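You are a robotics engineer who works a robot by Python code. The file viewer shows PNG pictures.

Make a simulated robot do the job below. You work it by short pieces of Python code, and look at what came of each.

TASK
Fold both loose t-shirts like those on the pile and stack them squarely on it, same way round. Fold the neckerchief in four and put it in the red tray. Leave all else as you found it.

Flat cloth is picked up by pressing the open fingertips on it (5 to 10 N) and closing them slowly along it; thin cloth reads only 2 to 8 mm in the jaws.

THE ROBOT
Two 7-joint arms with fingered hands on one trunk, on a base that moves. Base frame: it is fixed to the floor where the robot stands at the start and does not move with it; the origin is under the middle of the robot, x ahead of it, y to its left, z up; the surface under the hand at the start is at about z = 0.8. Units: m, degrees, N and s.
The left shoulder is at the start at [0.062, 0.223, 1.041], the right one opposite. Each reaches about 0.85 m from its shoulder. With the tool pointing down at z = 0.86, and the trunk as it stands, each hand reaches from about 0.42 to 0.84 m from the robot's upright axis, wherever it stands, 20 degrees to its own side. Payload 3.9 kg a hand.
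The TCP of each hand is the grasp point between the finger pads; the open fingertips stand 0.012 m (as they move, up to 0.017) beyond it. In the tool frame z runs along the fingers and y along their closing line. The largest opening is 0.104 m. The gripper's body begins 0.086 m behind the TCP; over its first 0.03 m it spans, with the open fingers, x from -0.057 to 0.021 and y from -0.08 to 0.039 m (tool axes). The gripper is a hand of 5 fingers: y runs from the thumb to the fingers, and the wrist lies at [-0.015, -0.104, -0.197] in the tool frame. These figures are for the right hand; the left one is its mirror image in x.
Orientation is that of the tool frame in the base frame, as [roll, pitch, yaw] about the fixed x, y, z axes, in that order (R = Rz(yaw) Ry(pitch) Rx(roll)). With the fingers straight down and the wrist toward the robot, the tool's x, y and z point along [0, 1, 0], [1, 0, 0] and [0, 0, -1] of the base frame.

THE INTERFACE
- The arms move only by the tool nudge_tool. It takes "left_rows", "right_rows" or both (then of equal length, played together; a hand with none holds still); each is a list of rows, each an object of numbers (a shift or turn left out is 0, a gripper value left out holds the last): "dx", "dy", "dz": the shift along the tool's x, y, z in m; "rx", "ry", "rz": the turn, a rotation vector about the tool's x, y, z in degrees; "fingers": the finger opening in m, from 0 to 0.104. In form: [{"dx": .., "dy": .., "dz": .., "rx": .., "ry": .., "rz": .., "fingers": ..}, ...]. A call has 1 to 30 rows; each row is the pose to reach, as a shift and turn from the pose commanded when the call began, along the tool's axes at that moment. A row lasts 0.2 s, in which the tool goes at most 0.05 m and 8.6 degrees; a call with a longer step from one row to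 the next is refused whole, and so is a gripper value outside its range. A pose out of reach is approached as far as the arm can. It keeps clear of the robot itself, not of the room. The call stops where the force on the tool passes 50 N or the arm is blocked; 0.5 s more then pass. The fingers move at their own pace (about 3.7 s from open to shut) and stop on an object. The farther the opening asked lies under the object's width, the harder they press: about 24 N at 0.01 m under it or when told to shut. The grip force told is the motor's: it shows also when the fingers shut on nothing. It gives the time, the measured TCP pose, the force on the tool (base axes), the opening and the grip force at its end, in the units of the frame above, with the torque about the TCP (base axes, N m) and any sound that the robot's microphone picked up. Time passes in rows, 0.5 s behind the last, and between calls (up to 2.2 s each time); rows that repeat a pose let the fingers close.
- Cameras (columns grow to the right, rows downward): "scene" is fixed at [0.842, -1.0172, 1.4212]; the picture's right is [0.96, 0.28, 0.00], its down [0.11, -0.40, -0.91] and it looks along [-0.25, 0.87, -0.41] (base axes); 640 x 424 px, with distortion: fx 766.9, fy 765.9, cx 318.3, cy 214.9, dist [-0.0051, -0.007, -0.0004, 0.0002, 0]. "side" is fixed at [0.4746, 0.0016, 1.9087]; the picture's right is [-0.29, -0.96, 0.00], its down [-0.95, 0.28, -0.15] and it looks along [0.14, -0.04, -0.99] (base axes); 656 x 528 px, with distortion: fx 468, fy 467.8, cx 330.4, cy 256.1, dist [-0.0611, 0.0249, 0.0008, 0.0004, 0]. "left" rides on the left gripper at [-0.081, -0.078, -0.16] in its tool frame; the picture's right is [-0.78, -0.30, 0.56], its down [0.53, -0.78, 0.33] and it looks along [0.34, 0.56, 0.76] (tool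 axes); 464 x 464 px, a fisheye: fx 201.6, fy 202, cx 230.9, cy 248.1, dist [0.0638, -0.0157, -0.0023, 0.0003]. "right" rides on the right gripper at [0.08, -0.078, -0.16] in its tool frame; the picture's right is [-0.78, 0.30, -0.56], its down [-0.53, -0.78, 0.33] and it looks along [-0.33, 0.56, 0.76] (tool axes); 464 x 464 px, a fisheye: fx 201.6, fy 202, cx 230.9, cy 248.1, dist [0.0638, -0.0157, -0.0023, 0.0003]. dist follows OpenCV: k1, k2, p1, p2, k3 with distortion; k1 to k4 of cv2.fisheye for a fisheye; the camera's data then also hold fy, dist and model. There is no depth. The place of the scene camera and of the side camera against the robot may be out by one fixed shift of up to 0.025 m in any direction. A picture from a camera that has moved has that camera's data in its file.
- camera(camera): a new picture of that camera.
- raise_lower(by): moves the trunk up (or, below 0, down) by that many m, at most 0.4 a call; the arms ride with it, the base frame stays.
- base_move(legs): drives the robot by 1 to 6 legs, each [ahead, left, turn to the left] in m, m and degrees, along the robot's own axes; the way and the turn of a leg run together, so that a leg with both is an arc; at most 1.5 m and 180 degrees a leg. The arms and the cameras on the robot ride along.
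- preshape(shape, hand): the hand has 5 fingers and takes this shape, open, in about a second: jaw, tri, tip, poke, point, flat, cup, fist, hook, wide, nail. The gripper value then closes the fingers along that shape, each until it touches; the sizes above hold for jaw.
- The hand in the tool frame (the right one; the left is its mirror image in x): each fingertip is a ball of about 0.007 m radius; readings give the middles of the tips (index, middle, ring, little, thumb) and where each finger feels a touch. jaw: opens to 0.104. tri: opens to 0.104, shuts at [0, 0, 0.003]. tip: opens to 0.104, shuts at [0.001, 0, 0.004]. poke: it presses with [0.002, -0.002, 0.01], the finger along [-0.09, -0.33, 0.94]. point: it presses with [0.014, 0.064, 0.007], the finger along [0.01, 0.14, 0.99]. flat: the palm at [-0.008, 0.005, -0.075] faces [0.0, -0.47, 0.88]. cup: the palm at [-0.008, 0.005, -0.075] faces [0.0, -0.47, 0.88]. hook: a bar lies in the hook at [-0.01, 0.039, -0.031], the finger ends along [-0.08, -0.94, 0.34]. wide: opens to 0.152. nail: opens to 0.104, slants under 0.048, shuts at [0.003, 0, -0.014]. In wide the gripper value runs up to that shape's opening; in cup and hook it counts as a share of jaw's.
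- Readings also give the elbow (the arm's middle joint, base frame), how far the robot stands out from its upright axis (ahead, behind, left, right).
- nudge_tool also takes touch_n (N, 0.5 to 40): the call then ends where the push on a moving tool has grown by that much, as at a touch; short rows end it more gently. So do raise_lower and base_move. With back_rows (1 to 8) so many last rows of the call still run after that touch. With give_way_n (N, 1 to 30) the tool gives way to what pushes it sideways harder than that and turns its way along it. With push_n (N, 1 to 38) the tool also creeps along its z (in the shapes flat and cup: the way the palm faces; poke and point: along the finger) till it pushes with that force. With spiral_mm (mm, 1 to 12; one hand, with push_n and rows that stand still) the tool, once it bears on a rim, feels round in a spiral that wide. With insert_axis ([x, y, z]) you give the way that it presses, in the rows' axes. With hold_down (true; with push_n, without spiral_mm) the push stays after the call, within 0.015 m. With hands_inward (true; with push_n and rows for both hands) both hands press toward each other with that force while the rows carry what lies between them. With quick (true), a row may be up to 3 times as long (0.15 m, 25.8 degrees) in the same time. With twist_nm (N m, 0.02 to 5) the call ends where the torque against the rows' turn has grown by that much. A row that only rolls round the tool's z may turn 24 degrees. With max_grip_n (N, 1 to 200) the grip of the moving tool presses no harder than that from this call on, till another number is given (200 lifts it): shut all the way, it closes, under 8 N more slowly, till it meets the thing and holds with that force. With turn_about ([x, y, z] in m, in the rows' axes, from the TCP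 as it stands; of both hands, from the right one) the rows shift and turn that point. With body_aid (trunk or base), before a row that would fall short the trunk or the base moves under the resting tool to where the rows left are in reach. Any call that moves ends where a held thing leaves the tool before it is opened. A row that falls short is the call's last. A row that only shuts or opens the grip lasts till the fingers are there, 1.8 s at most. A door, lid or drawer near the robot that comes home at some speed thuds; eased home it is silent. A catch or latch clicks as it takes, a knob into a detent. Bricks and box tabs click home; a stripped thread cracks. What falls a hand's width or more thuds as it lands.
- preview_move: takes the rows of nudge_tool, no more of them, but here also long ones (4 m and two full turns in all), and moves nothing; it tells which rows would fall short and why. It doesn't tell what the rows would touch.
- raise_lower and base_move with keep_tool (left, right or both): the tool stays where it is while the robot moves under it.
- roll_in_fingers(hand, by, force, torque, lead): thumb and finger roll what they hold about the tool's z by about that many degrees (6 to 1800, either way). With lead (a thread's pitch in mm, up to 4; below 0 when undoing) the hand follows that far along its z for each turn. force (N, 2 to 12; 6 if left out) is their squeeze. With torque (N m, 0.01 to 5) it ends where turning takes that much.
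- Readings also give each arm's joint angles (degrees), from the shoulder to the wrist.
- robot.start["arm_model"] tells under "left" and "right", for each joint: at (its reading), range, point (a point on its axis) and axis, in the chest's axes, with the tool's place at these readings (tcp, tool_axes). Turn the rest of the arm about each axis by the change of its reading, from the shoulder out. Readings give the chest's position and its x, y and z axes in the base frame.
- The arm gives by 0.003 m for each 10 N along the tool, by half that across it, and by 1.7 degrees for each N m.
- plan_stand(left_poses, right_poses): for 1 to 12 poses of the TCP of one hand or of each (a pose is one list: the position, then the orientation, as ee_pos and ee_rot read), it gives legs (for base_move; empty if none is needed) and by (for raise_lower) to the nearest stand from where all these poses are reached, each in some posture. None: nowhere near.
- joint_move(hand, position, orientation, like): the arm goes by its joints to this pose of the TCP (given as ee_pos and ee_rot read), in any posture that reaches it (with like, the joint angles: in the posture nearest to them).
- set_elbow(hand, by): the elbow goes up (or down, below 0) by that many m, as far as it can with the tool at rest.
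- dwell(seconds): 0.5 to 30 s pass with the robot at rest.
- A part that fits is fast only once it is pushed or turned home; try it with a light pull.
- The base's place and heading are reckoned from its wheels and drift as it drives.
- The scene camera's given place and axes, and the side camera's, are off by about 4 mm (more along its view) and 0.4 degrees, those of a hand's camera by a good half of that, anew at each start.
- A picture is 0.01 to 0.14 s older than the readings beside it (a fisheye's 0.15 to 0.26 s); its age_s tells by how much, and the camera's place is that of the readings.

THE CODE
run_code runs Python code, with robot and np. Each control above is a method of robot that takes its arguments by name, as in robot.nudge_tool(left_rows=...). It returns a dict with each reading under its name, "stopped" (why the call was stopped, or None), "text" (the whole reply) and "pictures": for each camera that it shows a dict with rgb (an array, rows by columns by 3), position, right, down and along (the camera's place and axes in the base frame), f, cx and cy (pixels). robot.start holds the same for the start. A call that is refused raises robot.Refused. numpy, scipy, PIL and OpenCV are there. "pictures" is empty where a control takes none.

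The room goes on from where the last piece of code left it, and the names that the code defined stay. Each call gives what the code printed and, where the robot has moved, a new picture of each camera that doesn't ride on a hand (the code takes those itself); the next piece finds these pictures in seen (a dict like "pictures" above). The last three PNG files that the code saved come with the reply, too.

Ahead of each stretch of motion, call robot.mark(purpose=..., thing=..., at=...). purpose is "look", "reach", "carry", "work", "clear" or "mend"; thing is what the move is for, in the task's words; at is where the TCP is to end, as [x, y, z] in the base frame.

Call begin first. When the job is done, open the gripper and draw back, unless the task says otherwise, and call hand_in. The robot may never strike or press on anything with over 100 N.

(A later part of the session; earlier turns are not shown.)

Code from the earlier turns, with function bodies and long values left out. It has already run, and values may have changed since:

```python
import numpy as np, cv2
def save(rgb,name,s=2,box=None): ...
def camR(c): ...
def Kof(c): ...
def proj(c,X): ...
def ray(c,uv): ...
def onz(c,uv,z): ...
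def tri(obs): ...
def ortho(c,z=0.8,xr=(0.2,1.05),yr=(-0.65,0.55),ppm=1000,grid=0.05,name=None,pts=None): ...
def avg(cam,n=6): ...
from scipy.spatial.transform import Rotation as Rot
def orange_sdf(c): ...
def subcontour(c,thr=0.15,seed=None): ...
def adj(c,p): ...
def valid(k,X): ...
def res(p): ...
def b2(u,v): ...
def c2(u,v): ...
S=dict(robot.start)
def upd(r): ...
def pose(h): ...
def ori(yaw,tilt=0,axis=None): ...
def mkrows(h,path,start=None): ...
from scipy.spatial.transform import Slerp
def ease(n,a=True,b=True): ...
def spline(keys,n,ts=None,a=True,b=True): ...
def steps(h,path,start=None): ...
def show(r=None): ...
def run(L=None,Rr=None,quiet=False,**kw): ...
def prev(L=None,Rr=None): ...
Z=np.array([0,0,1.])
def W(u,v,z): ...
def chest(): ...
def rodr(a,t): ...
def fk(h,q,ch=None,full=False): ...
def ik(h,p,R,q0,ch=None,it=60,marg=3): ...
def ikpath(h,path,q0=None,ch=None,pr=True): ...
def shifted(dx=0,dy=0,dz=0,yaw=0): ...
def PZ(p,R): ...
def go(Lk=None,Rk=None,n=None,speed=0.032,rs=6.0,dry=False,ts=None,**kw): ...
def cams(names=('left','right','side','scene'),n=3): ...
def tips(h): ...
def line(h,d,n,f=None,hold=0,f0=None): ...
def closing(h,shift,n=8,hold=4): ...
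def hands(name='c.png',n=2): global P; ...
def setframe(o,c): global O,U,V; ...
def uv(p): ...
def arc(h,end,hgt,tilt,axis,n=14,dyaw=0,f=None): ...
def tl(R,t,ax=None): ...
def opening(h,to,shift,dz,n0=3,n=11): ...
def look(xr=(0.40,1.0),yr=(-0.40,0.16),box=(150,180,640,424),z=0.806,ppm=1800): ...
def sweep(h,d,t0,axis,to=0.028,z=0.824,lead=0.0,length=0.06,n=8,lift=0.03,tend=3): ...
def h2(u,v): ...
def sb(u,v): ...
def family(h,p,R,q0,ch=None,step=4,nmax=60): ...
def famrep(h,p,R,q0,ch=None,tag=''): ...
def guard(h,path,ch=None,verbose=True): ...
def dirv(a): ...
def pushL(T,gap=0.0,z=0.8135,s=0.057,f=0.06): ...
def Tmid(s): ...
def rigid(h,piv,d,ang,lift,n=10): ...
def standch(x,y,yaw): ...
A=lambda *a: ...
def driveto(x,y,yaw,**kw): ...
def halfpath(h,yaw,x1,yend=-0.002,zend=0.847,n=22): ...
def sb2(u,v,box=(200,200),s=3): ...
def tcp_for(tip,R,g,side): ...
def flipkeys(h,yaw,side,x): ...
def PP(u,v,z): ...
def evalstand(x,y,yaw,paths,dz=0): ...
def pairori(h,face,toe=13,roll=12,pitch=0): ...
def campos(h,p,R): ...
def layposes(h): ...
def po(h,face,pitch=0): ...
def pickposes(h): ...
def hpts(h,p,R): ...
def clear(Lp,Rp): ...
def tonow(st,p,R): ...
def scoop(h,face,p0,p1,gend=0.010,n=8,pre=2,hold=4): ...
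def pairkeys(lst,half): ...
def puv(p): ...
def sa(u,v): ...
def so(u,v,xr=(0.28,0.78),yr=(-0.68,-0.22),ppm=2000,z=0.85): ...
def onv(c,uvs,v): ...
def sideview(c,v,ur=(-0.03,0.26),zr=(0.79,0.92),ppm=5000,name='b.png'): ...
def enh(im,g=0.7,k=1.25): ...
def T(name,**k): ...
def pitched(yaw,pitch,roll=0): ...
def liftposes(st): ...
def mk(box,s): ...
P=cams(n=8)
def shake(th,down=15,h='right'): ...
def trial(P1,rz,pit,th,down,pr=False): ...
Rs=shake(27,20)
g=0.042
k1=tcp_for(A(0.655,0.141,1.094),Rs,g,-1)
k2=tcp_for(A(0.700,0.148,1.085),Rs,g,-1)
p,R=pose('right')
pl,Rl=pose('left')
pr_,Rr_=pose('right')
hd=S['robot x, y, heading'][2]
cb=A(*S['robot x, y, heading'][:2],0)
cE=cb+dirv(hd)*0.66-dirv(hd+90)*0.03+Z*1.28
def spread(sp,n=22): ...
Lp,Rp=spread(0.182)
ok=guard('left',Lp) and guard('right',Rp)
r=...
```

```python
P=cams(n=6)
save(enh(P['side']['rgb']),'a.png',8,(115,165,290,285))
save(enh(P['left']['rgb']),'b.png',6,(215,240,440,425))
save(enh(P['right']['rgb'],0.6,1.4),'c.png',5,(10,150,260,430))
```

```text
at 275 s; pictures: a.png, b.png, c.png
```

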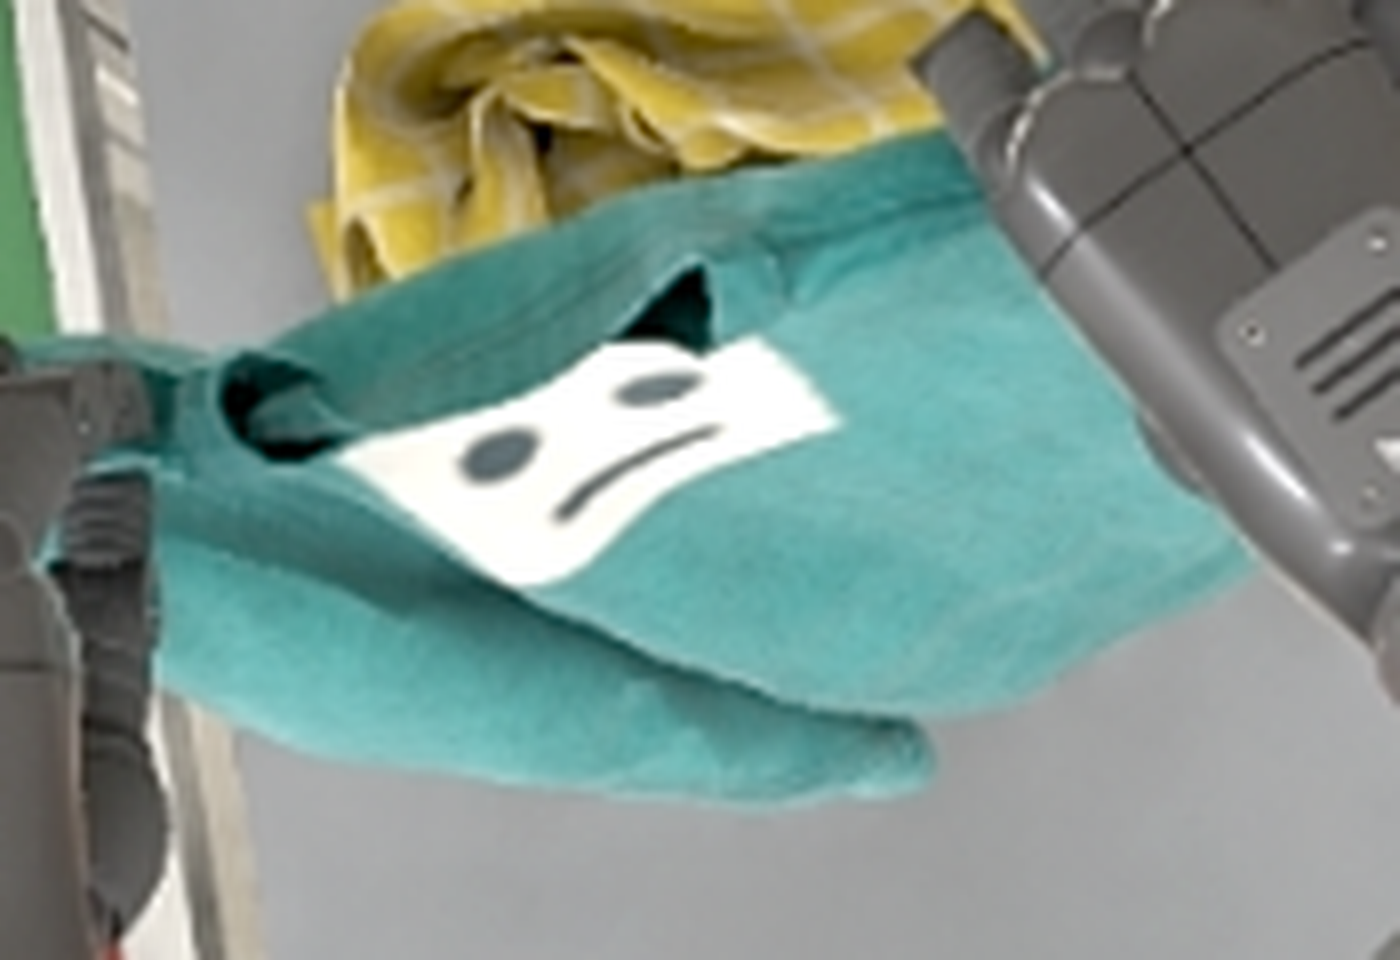

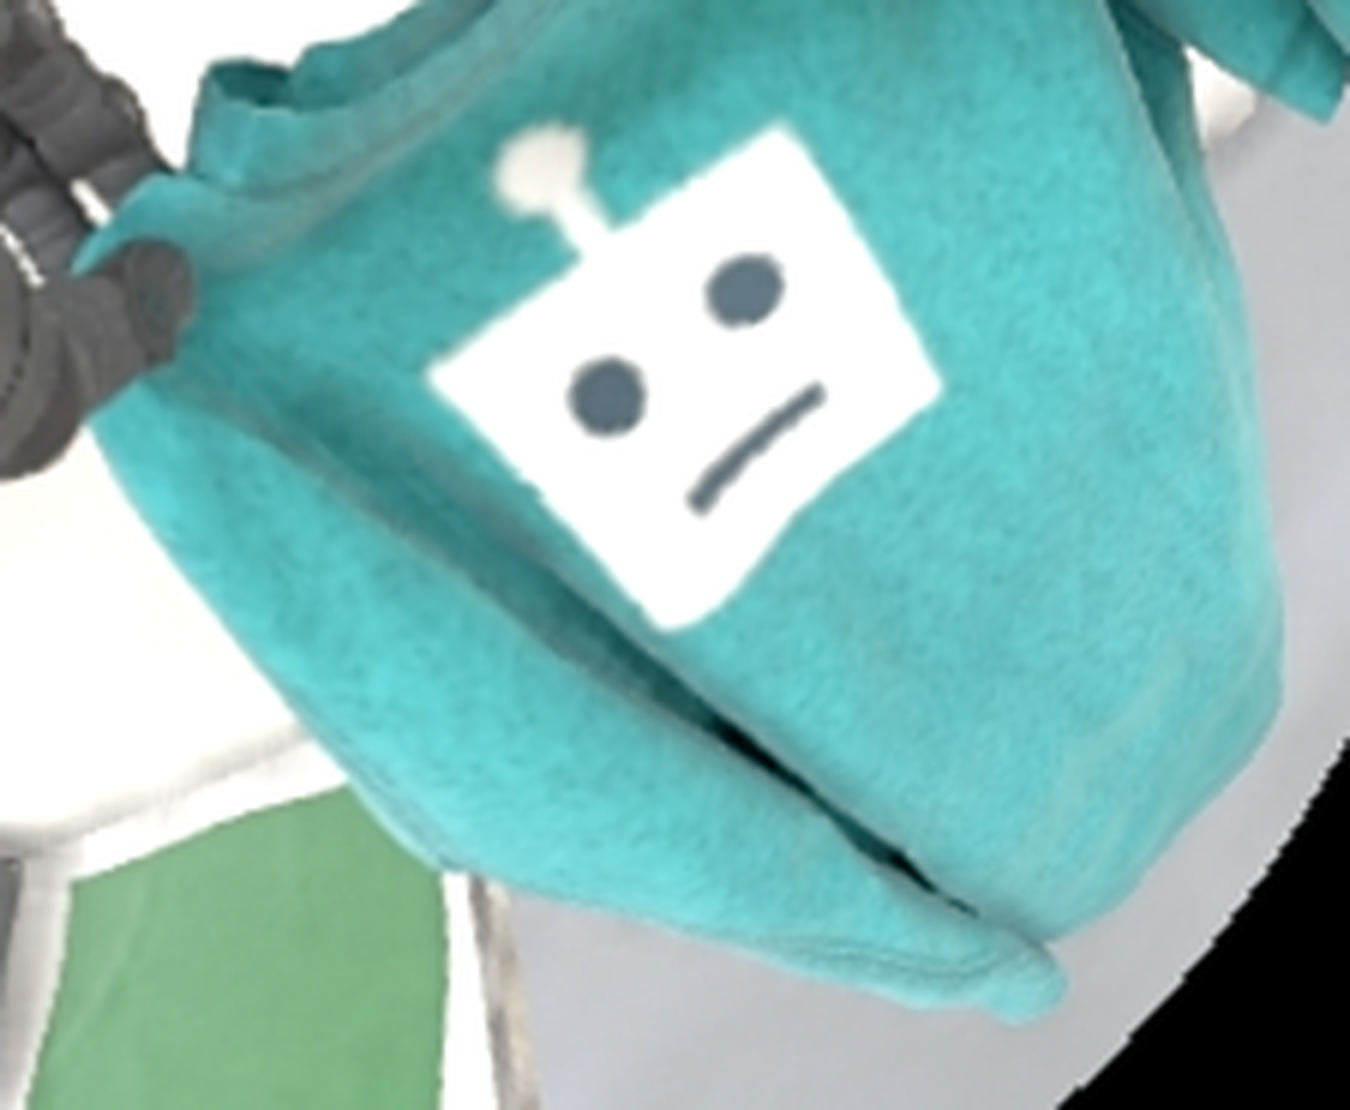

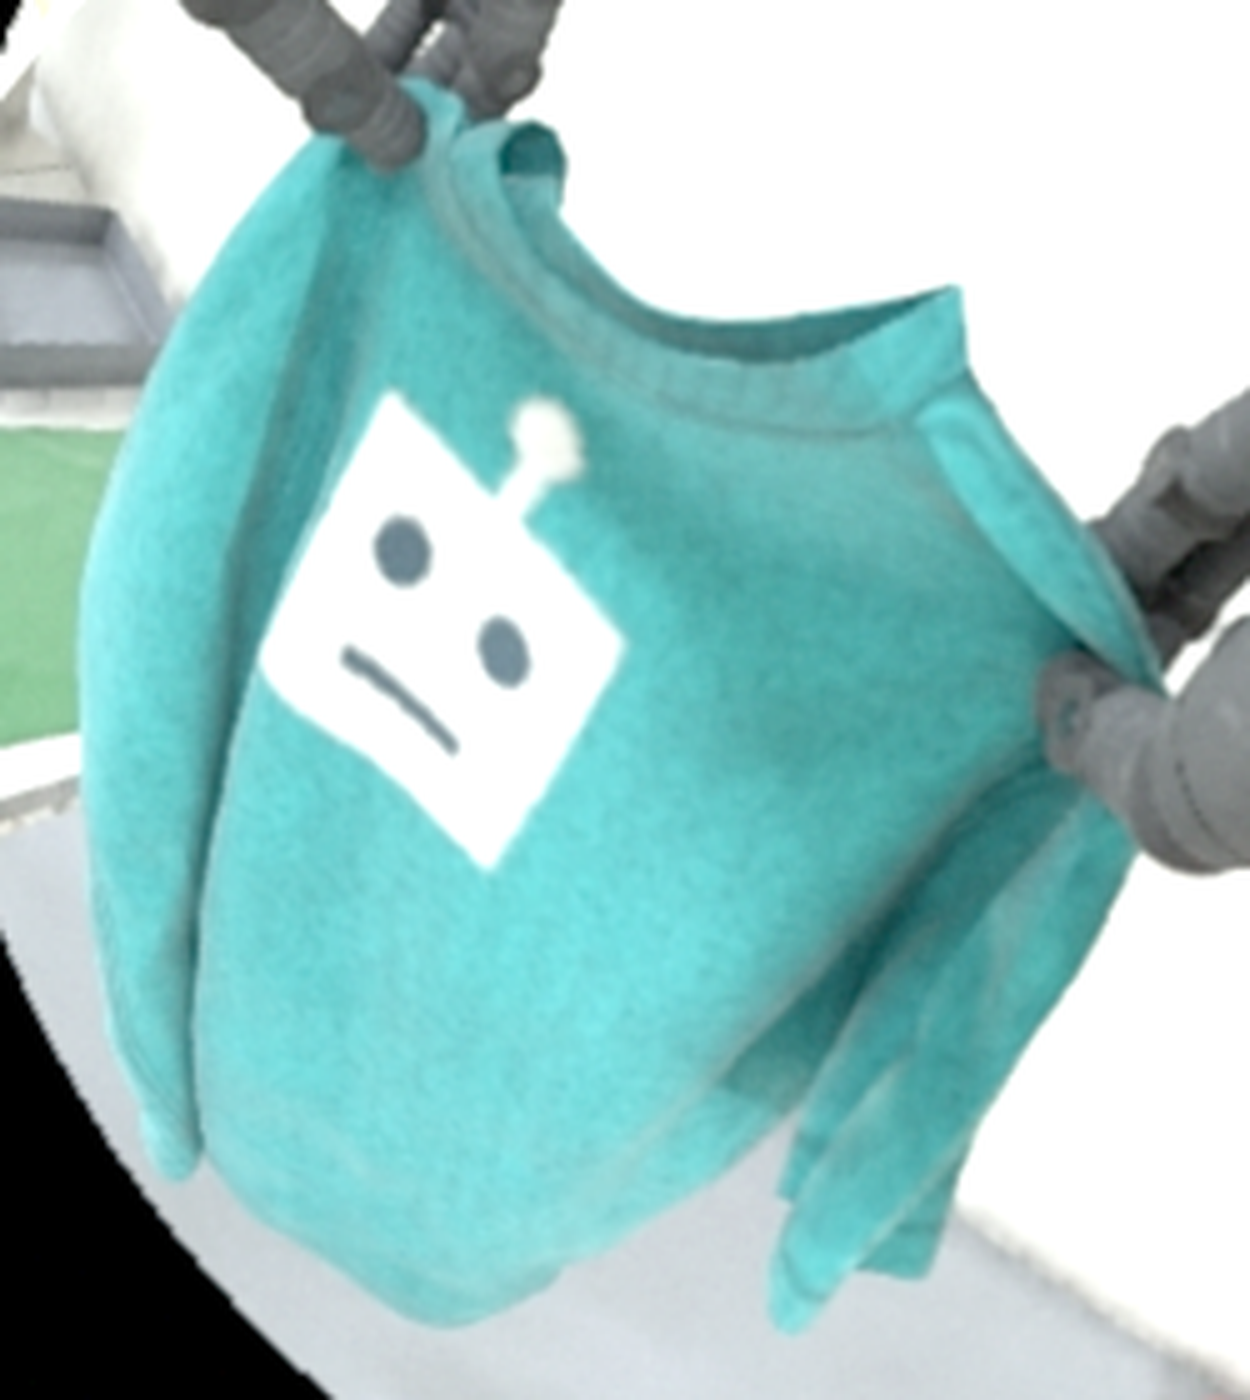

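```python
ST4=(0.13,0.015,-13)
robot.mark(purpose='carry',thing='teal t-shirt (to the free table)',at=[0.77,-0.16,1.28])
r=driveto(*ST4)
hd=S['robot x, y, heading'][2]; cb=A(*S['robot x, y, heading'][:2],0)
def BF(a,l,z): return cb+dirv(hd)*a+dirv(hd+90)*l+Z*z
pl,Rl=pose('left'); pr_,Rr_=pose('right')
def orbit(hold,pH,RH,d1,R1,n=22,early=0.5):
    "hand 'hold' goes to (pH,RH); the other swings round it to the offset d1 and R1"
    oth='left' if hold=='right' else 'right'
    p0,R0_=pose(hold); q0,Q0=pose(oth); sH=Slerp([0,1],Rot.concatenate([R0_,RH]))
    Hp=spline([(p0,R0_,None),((p0+pH)/2,sH(early),None),(pH,RH,None)],n,[0,0.5,1])
    sl=Slerp([0,1],Rot.concatenate([Q0,R1])); d0=q0-p0; Op=[]; n0,n1=np.linalg.norm(d0),np.linalg.norm(d1)
    ang=np.arccos(d0@d1/n0/n1); ax=np.cross(d0,d1); ax/=np.linalg.norm(ax)
    for s,(q,_,_) in zip(ease(n,True,True),Hp):
        s=min(s,1); Op.append((q+Rot.from_rotvec(ax*ang*s).apply(d0)/n0*(n0*(1-s)+n1*s),sl(s),None))
    return (Op,Hp) if hold=='right' else (Hp,Op)
d1=dirv(hd)*-0.040+dirv(hd+90)*0.045-Z*0.162
Lp,Rp=orbit('right',BF(0.665,-0.02,1.275),pitched(hd-28,38),d1,shake(hd-25,25,'left'),early=0.3)
print(steps('left',Lp),steps('right',Rp),clear(Lp,Rp))
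ok=guard('left',Lp) and guard('right',Rp); r=prev(Lp,Rp)
```

```text
left [ 0.7852 -0.0749  1.2799] [137.5, -1.9, 62.8] F [-0.2, -0.8, -0.6] gap 0.0068 grip 12.1 q [116.5, 30.7, -88.0, 88.8, 45.3, -53.1, 61.5]
right [ 0.7429 -0.2532  1.28  ] [137.2, 2.0, 90.8] F [-0.6, 0.3, -0.3] gap 0.0078 grip 11.7 q [111.1, 38.0, -80.2, 91.2, 46.8, -52.4, 52.6]
base [0.1354, 0.0172, -13.4] elbows [0.505, 0.309, 1.276] [0.313, -0.449, 1.246]
[np.float64(0.01282398209120876), np.float64(4.864153670859661)] [np.float64(0.005714275996746501), np.float64(3.3076565769992103)] [0.052 0.049 0.044 0.038 0.032 0.026 0.022 0.019 0.017 0.018 0.02  0.026
 0.034 0.039 0.035 0.034 0.036 0.04  0.045 0.05  0.054 0.056]
left margins [ 54  40  59  40 120  16  20] elbow z>=1.11 wrist z>=1.18 err 0.000 end q [ 83  17 -74  98  11 -99 152]
right margins [ 54  19  59  53 117  22  95] elbow z>=1.25 wrist z>=1.35 err 0.000 end q [116  -4 -88  55  34 -93  77]
every row is in reach
left fingertips at the last pose, as now bent (base frame): [[0.761, -0.099, 1.117], [0.754, -0.095, 1.102], [0.745, -0.093, 1.088], [0.732, -0.079, 1.08], [0.749, -0.108, 1.114]]
right fingertips at the last pose, as now bent (base frame): [[0.79, -0.157, 1.278], [0.778, -0.169, 1.278], [0.763, -0.179, 1.278], [0.749, -0.187, 1.289], [0.777, -0.154, 1.273]]
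at 277 s; pictures: scene, side
```

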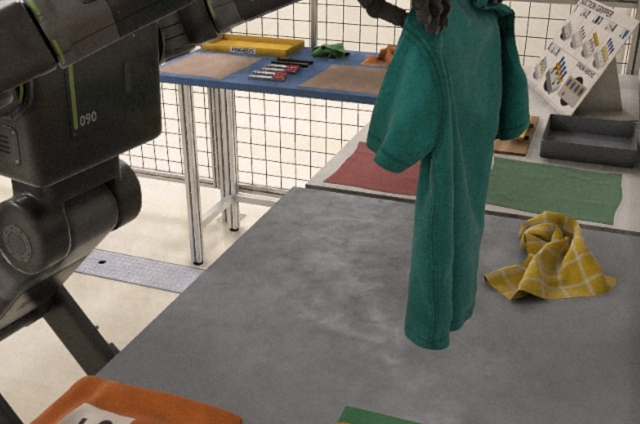

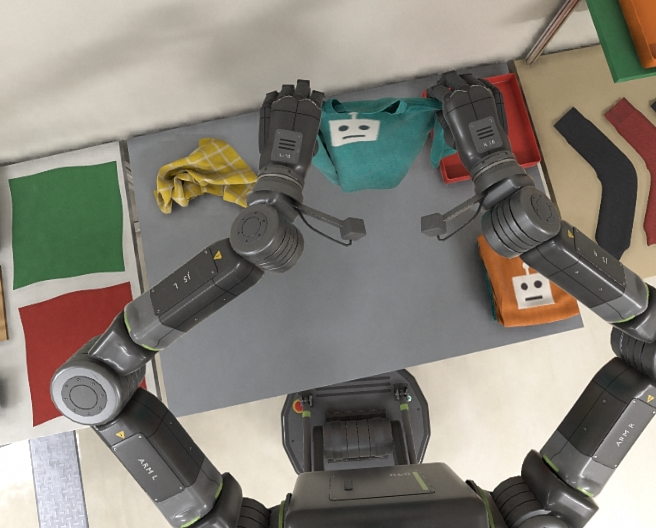

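```python
robot.mark(purpose='work',thing='teal t-shirt (shift the left grip out to the shoulder seam)',at=list(map(float,Lp[-1][0])))
r=run(Lp,Rp,max_grip_n=12)
if not r['stopped']:
    p,R=pose('left')
    Lp=[(p-Z*0.004*s,R,0.04) for s in np.arange(1,8)/7]
    r=run(Lp)
hands(n=4); save(enh(P['scene']['rgb']),'b.png',3,(280,0,600,424)); save(enh(P['left']['rgb']),'a.png',4,(170,150,464,440))
```

```text
left [ 0.7491 -0.1031  1.1125] [179.8, 65.2, 141.4] F [0.3, -0.6, 0.4] gap 0.0068 grip 11.7 q [83.6, 16.4, -74.4, 98.8, 10.8, -99.2, 152.6]
right [ 0.7782 -0.1559  1.2747] [141.7, -0.1, 48.7] F [-0.5, 0.1, -1.2] gap 0.0078 grip 11.8 q [115.9, -3.0, -86.5, 56.8, 32.4, -94.2, 76.7]
left [ 0.7494 -0.1035  1.1091] [179.8, 65.2, 141.4] F [0.1, -0.4, -0.3] gap 0.0408 grip 0.0 q [83.2, 16.4, -74.5, 98.8, 10.4, -99.0, 152.8]
right [ 0.7783 -0.156   1.2748] [141.7, -0.1, 48.7] F [-0.4, 0.2, -0.6] gap 0.0078 grip 11.7 q [115.9, -3.0, -86.5, 56.7, 32.4, -94.2, 76.7]
at 285 s; pictures: scene, side, c.png, b.png, a.png
```

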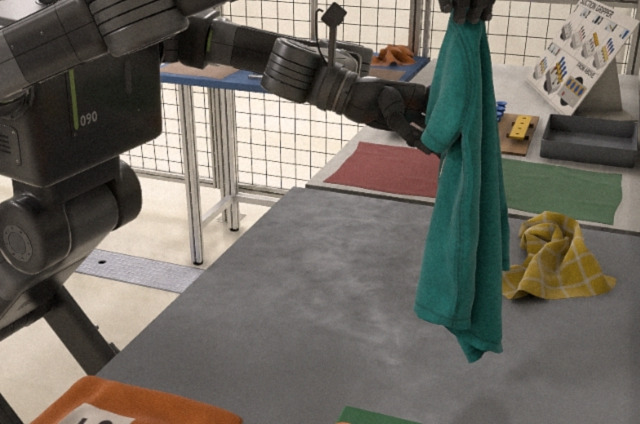

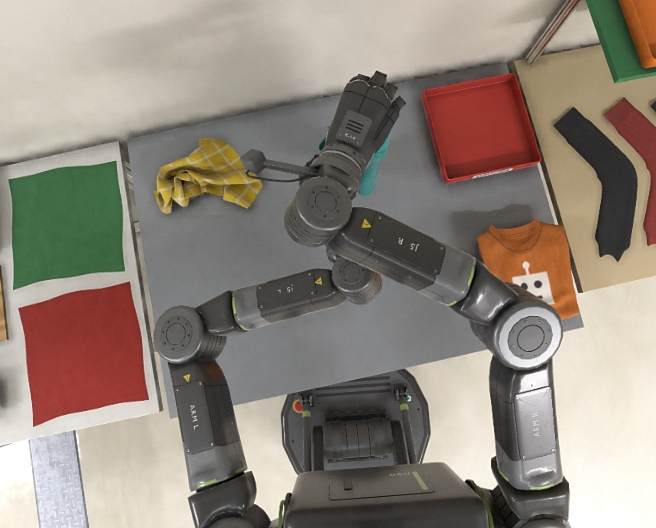

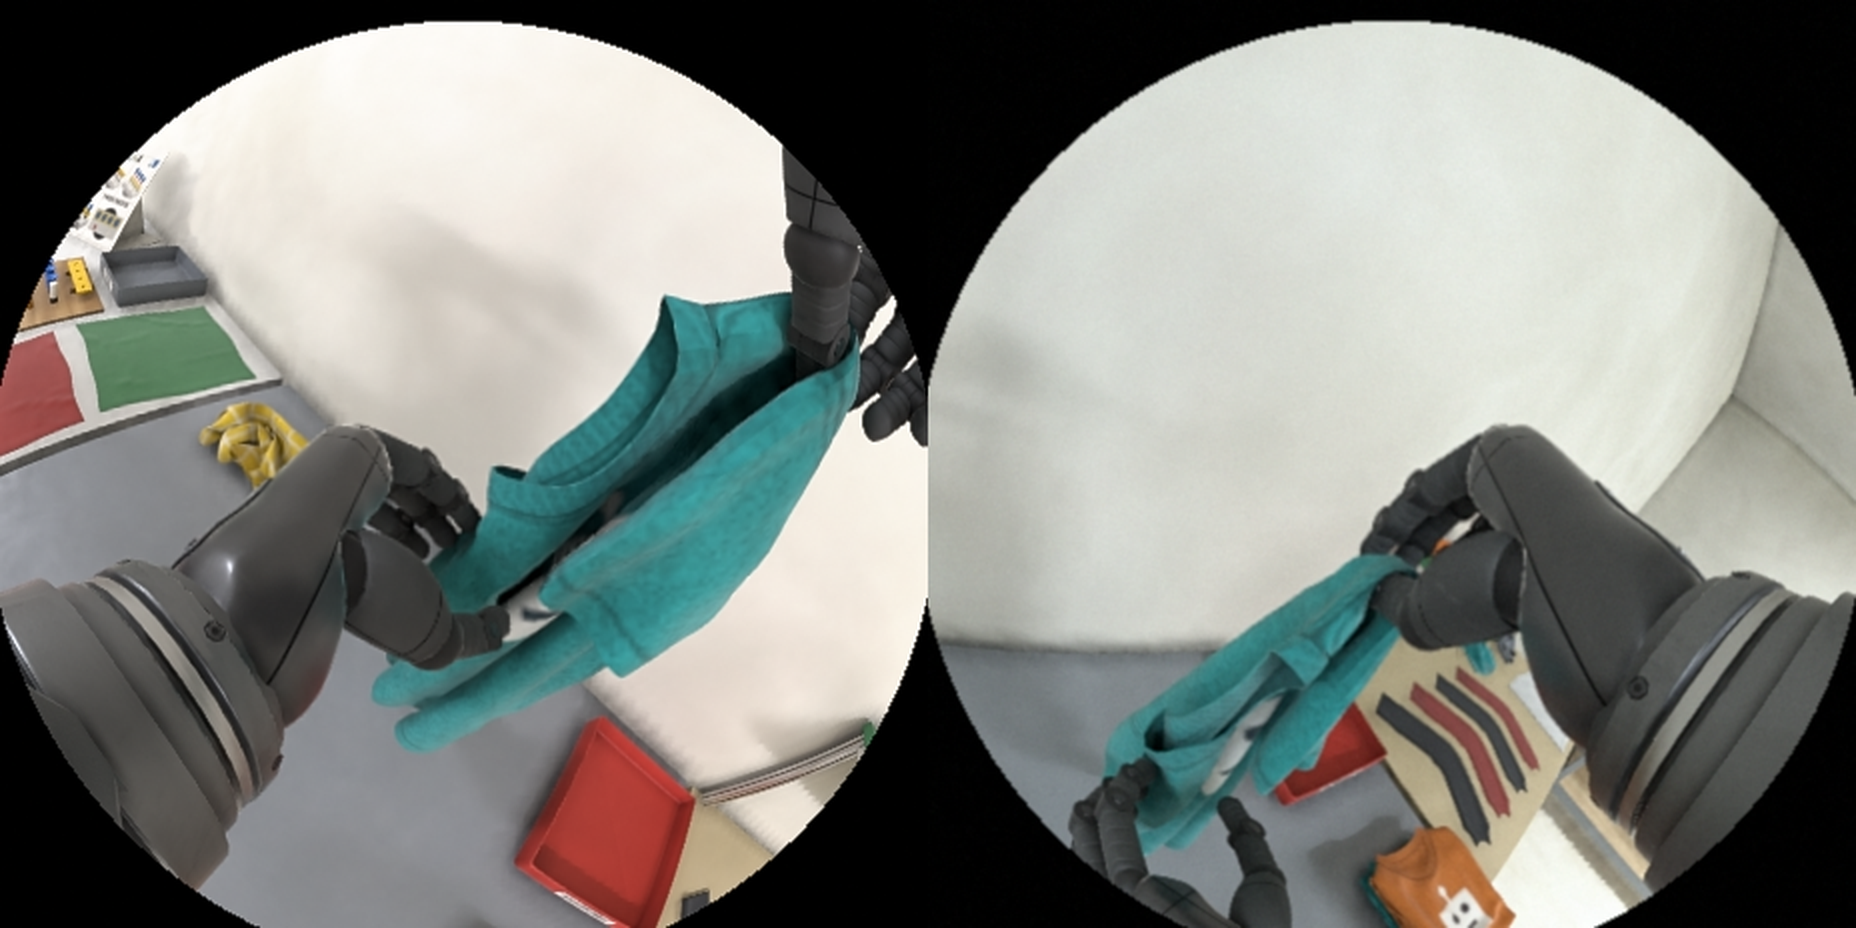

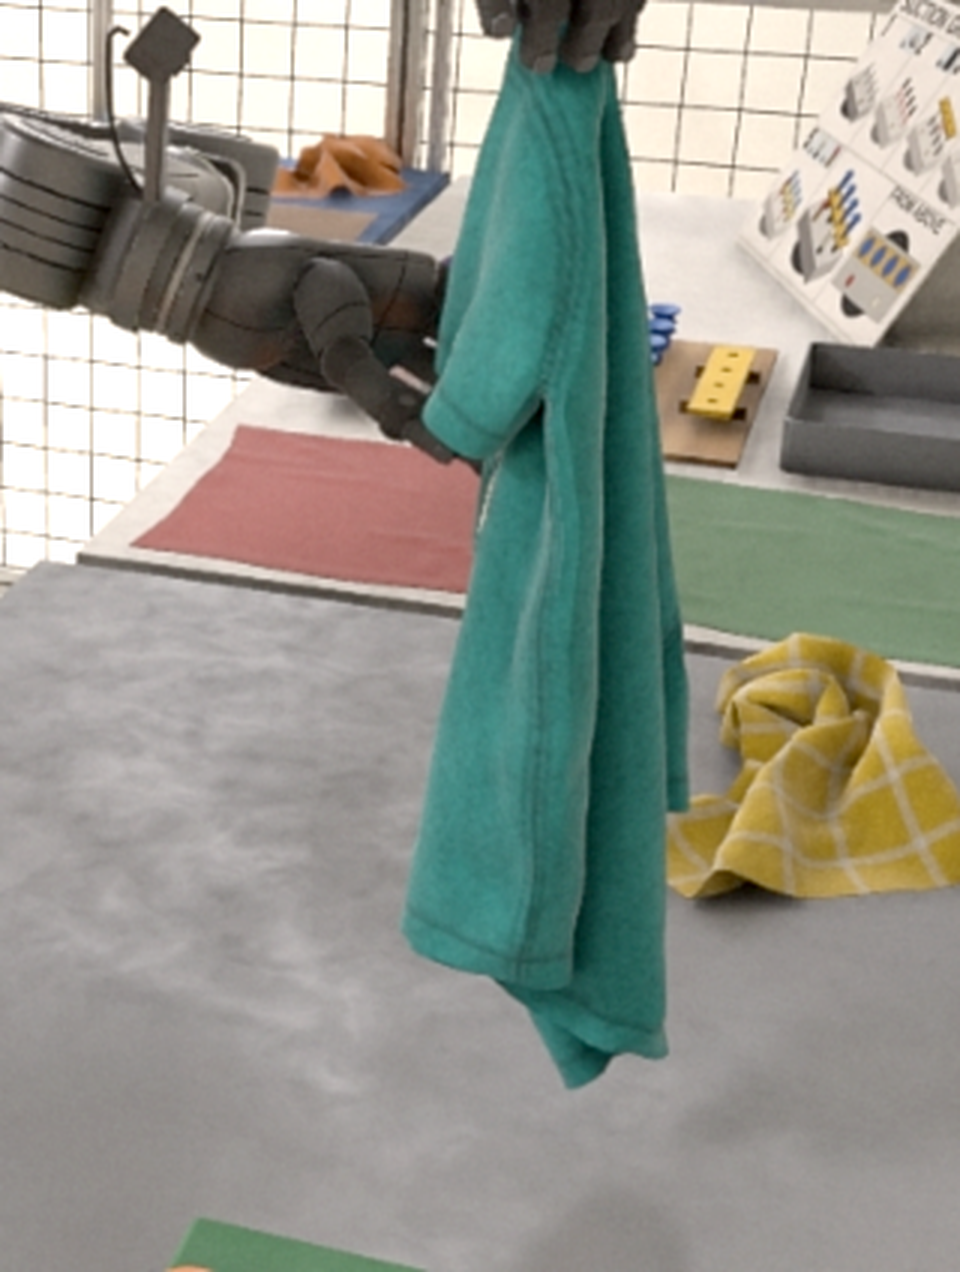

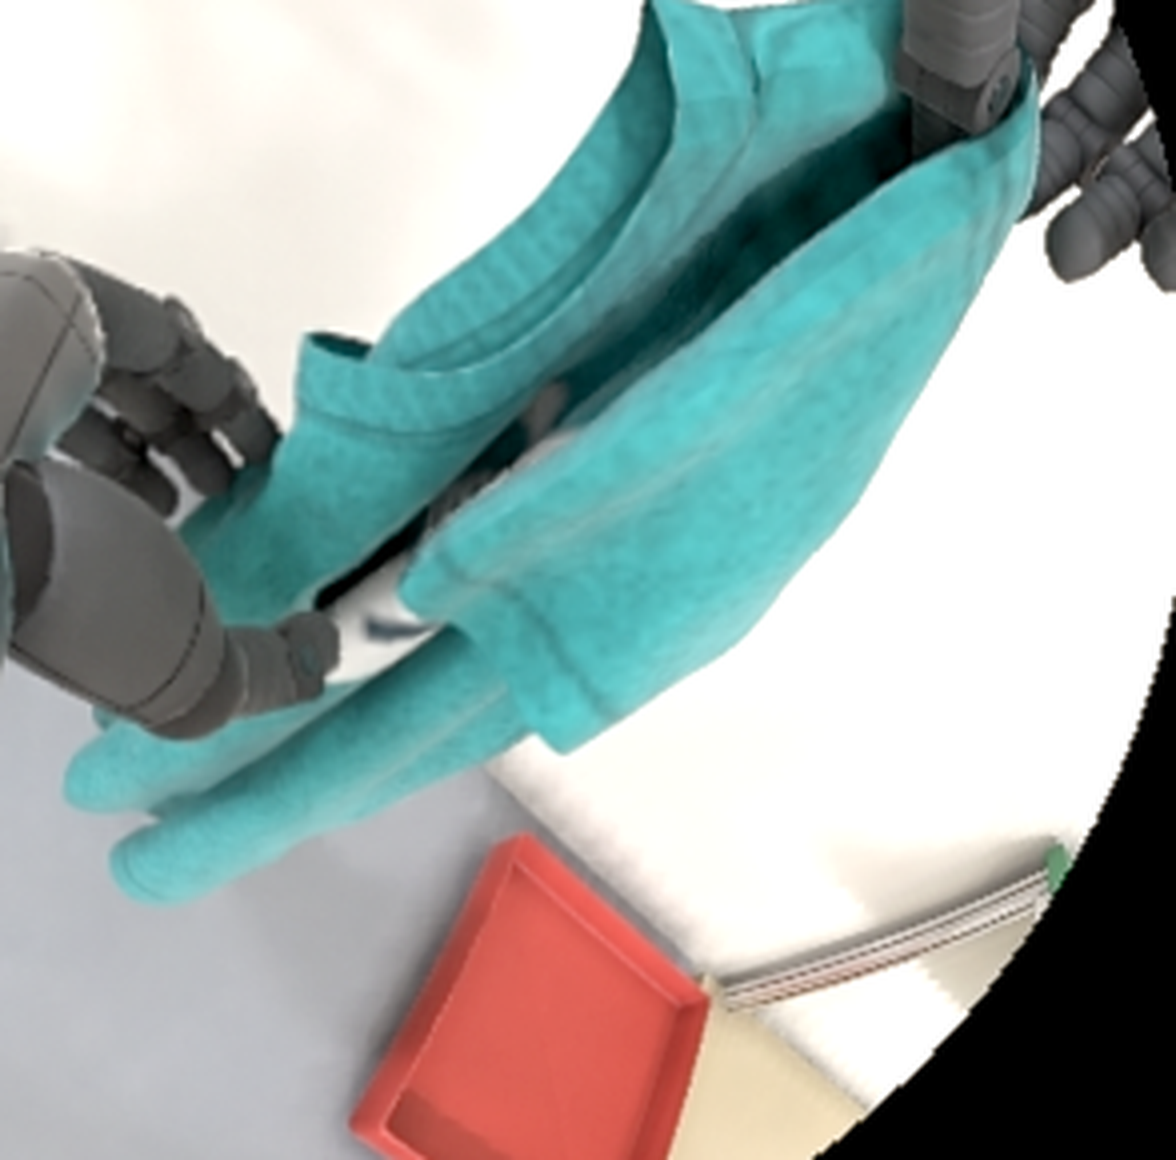

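```python
P=cams(n=8)
save(enh(P['right']['rgb'],0.6,1.4),'a.png',8,(60,300,200,450)); save(enh(P['left']['rgb']),'b.png',9,(175,215,300,380))
print(tips('left')); print(P['left']['position'],P['right']['position'])
```

```text
[[ 0.7705 -0.0863  1.1127]
 [ 0.7656 -0.0817  1.0978]
 [ 0.757  -0.075   1.0834]
 [ 0.7447 -0.0624  1.075 ]
 [ 0.7342 -0.127   1.1073]]
[ 0.6138 -0.0951  1.2496] [0.7114 0.0102 1.3526]
at 285 s; pictures: a.png, b.png
```

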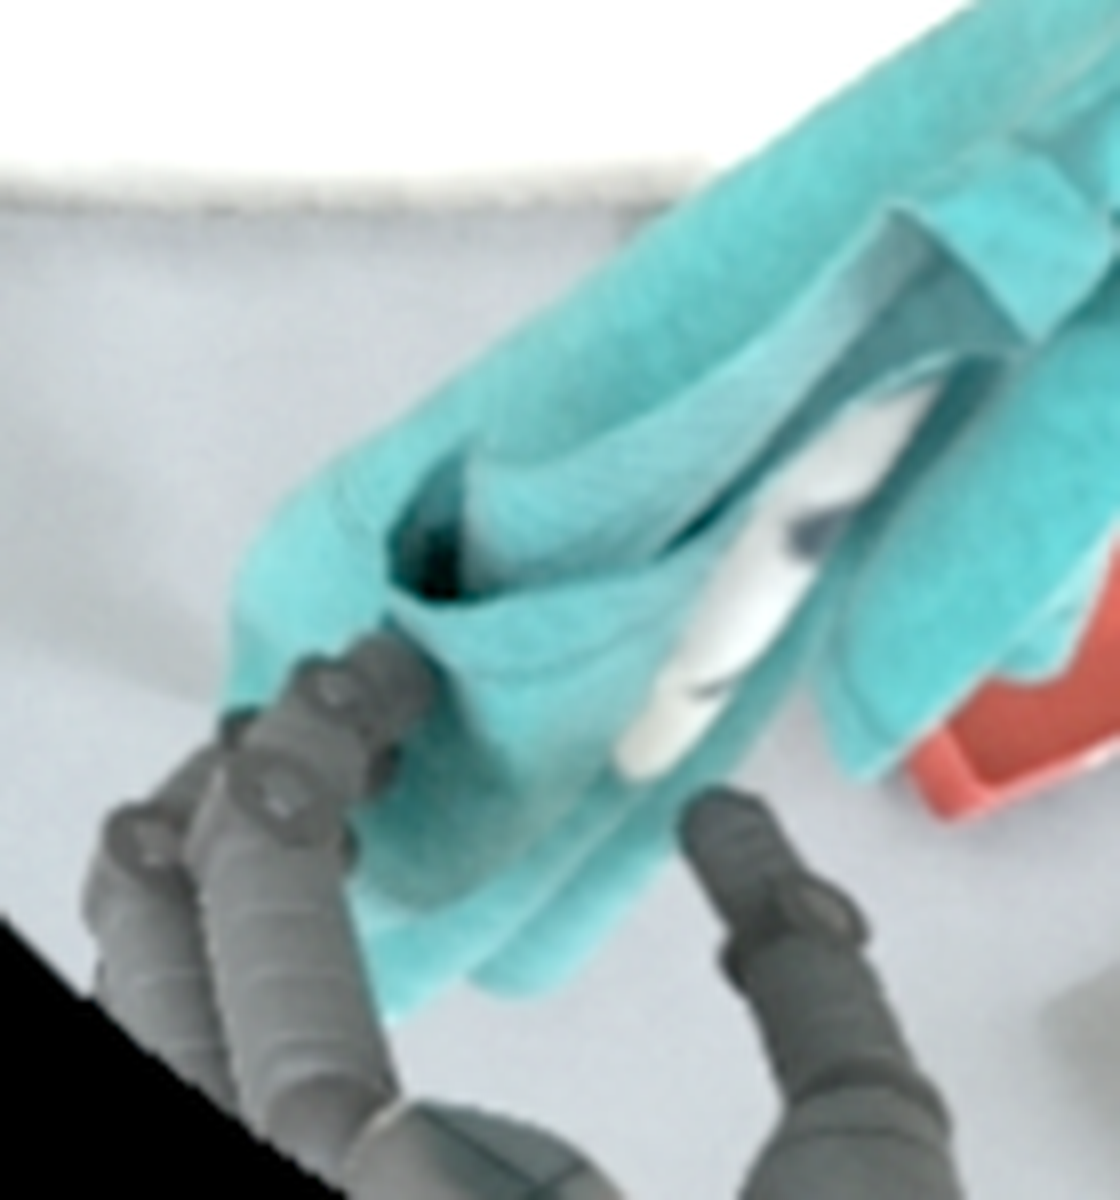

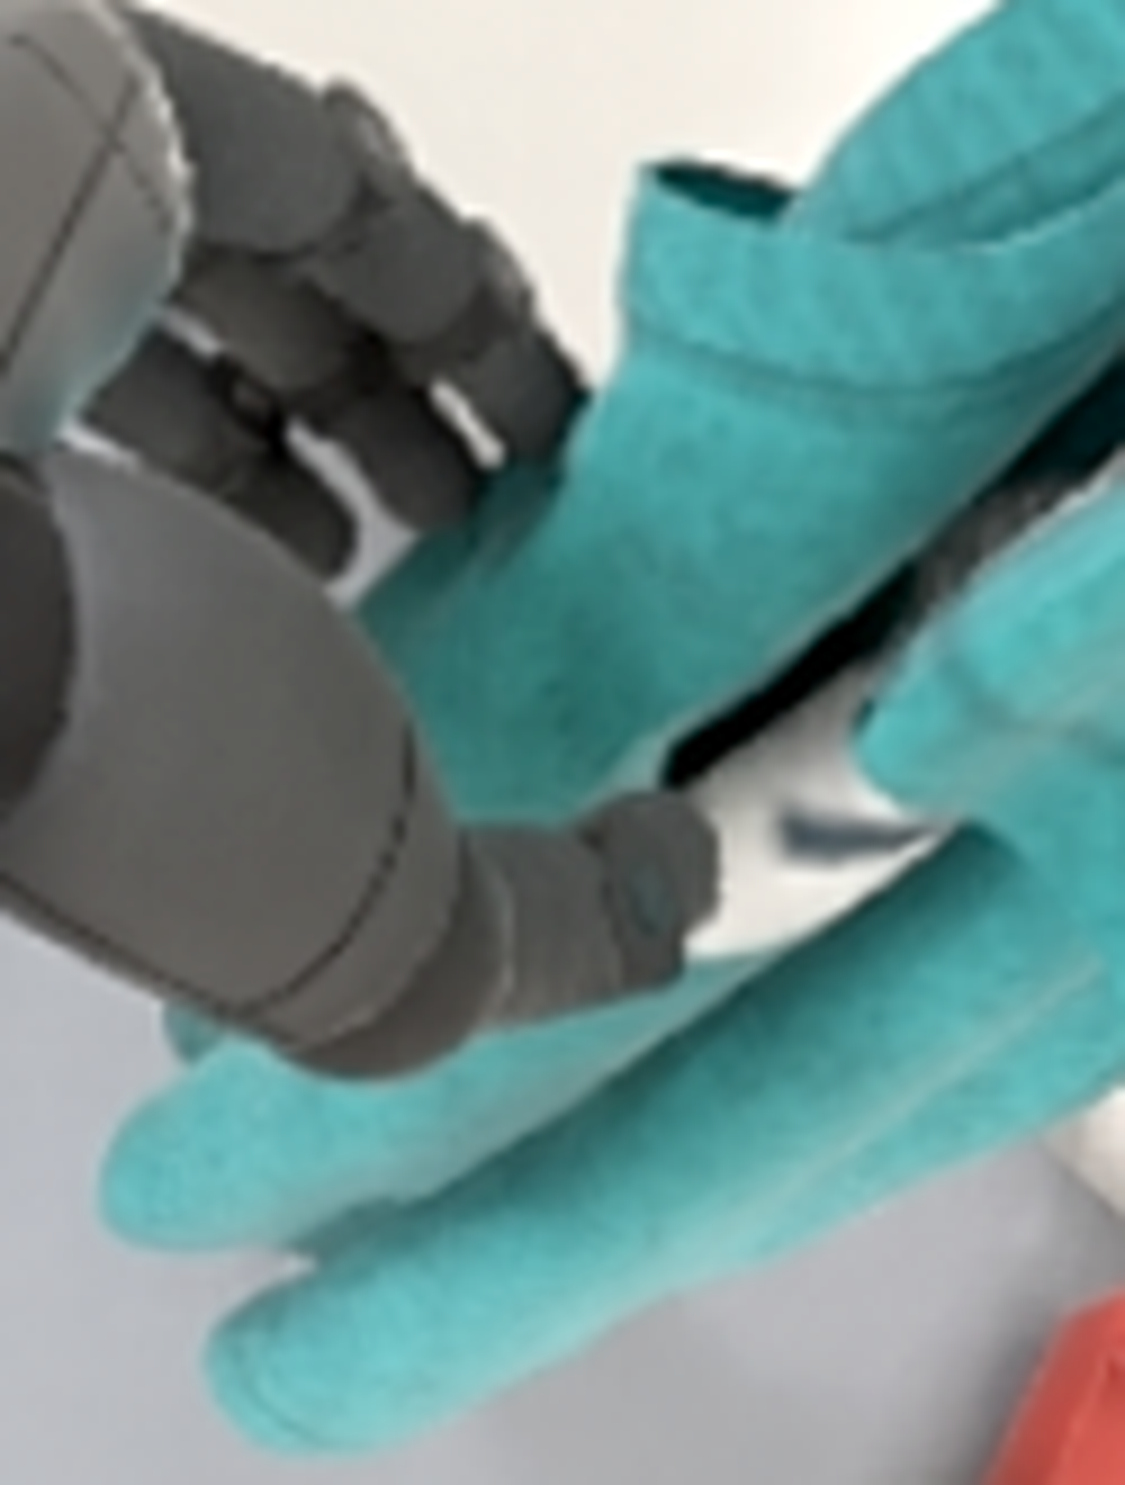

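```python
pl,Rl=pose('left'); pr_,Rr_=pose('right')
RL=shake(-80,22,'left'); PLn=A(0.745,-0.005,1.075)
Lp=spline([(pl,Rl,None),(A(0.725,-0.06,1.10),shake(-52,25,'left'),0.042),(PLn,RL,0.042)],16)
Rp=spline([(pr_,Rr_,None),(A(0.775,-0.165,1.275),pitched(hd+22,38),None)],16)
print(steps('left',Lp),steps('right',Rp),clear(Lp,Rp).min())
ok=guard('left',Lp) and guard('right',Rp); r=prev(Lp,Rp)
if ok and 'every row' in r['text'] and clear(Lp,Rp).min()>0.015:
    r=run(Lp,Rp,max_grip_n=12)
    hands(n=5); save(enh(P['scene']['rgb']),'b.png',3,(280,0,600,424)); save(enh(P['side']['rgb']),'a.png',6,(240,60,430,240))
```

```text
[np.float64(0.012301088049955158), np.float64(3.183941300115705)] [np.float64(0.0007313734477033623), np.float64(3.806462412149786)] 0.047
left margins [ 87  40  71  28 128  17  19] elbow z>=1.10 wrist z>=1.13 err 0.000 end q [ 78  54 -76 108  36 -33 125]
right margins [ 55  21  61  55 110  22  96] elbow z>=1.24 wrist z>=1.36 err 0.000 end q [108  25 -75  79  54 -52  44]
every row is in reach
left fingertips at the last pose, as now bent (base frame): [[0.773, -0.006, 1.079], [0.772, 0.0, 1.063], [0.77, 0.01, 1.049], [0.769, 0.027, 1.039], [0.718, -0.012, 1.074]]
right fingertips at the last pose, as now bent (base frame): [[0.784, -0.156, 1.278], [0.785, -0.173, 1.278], [0.783, -0.191, 1.278], [0.78, -0.207, 1.289], [0.772, -0.164, 1.273]]
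left [ 0.7455 -0.0049  1.0744] [-179.5, 68.2, 100.5] F [0.1, -0.5, -0.1] gap 0.0424 grip 0.1 q [76.7, 54.3, -73.5, 108.0, 36.6, -33.3, 124.5]
right [ 0.775  -0.1644  1.2755] [142.2, 0.1, 98.5] F [-0.8, 0.2, -0.6] gap 0.0078 grip 11.7 q [109.1, 24.8, -76.1, 79.2, 54.6, -52.1, 44.2]
at 289 s; pictures: scene, side, c.png, b.png, a.png
```

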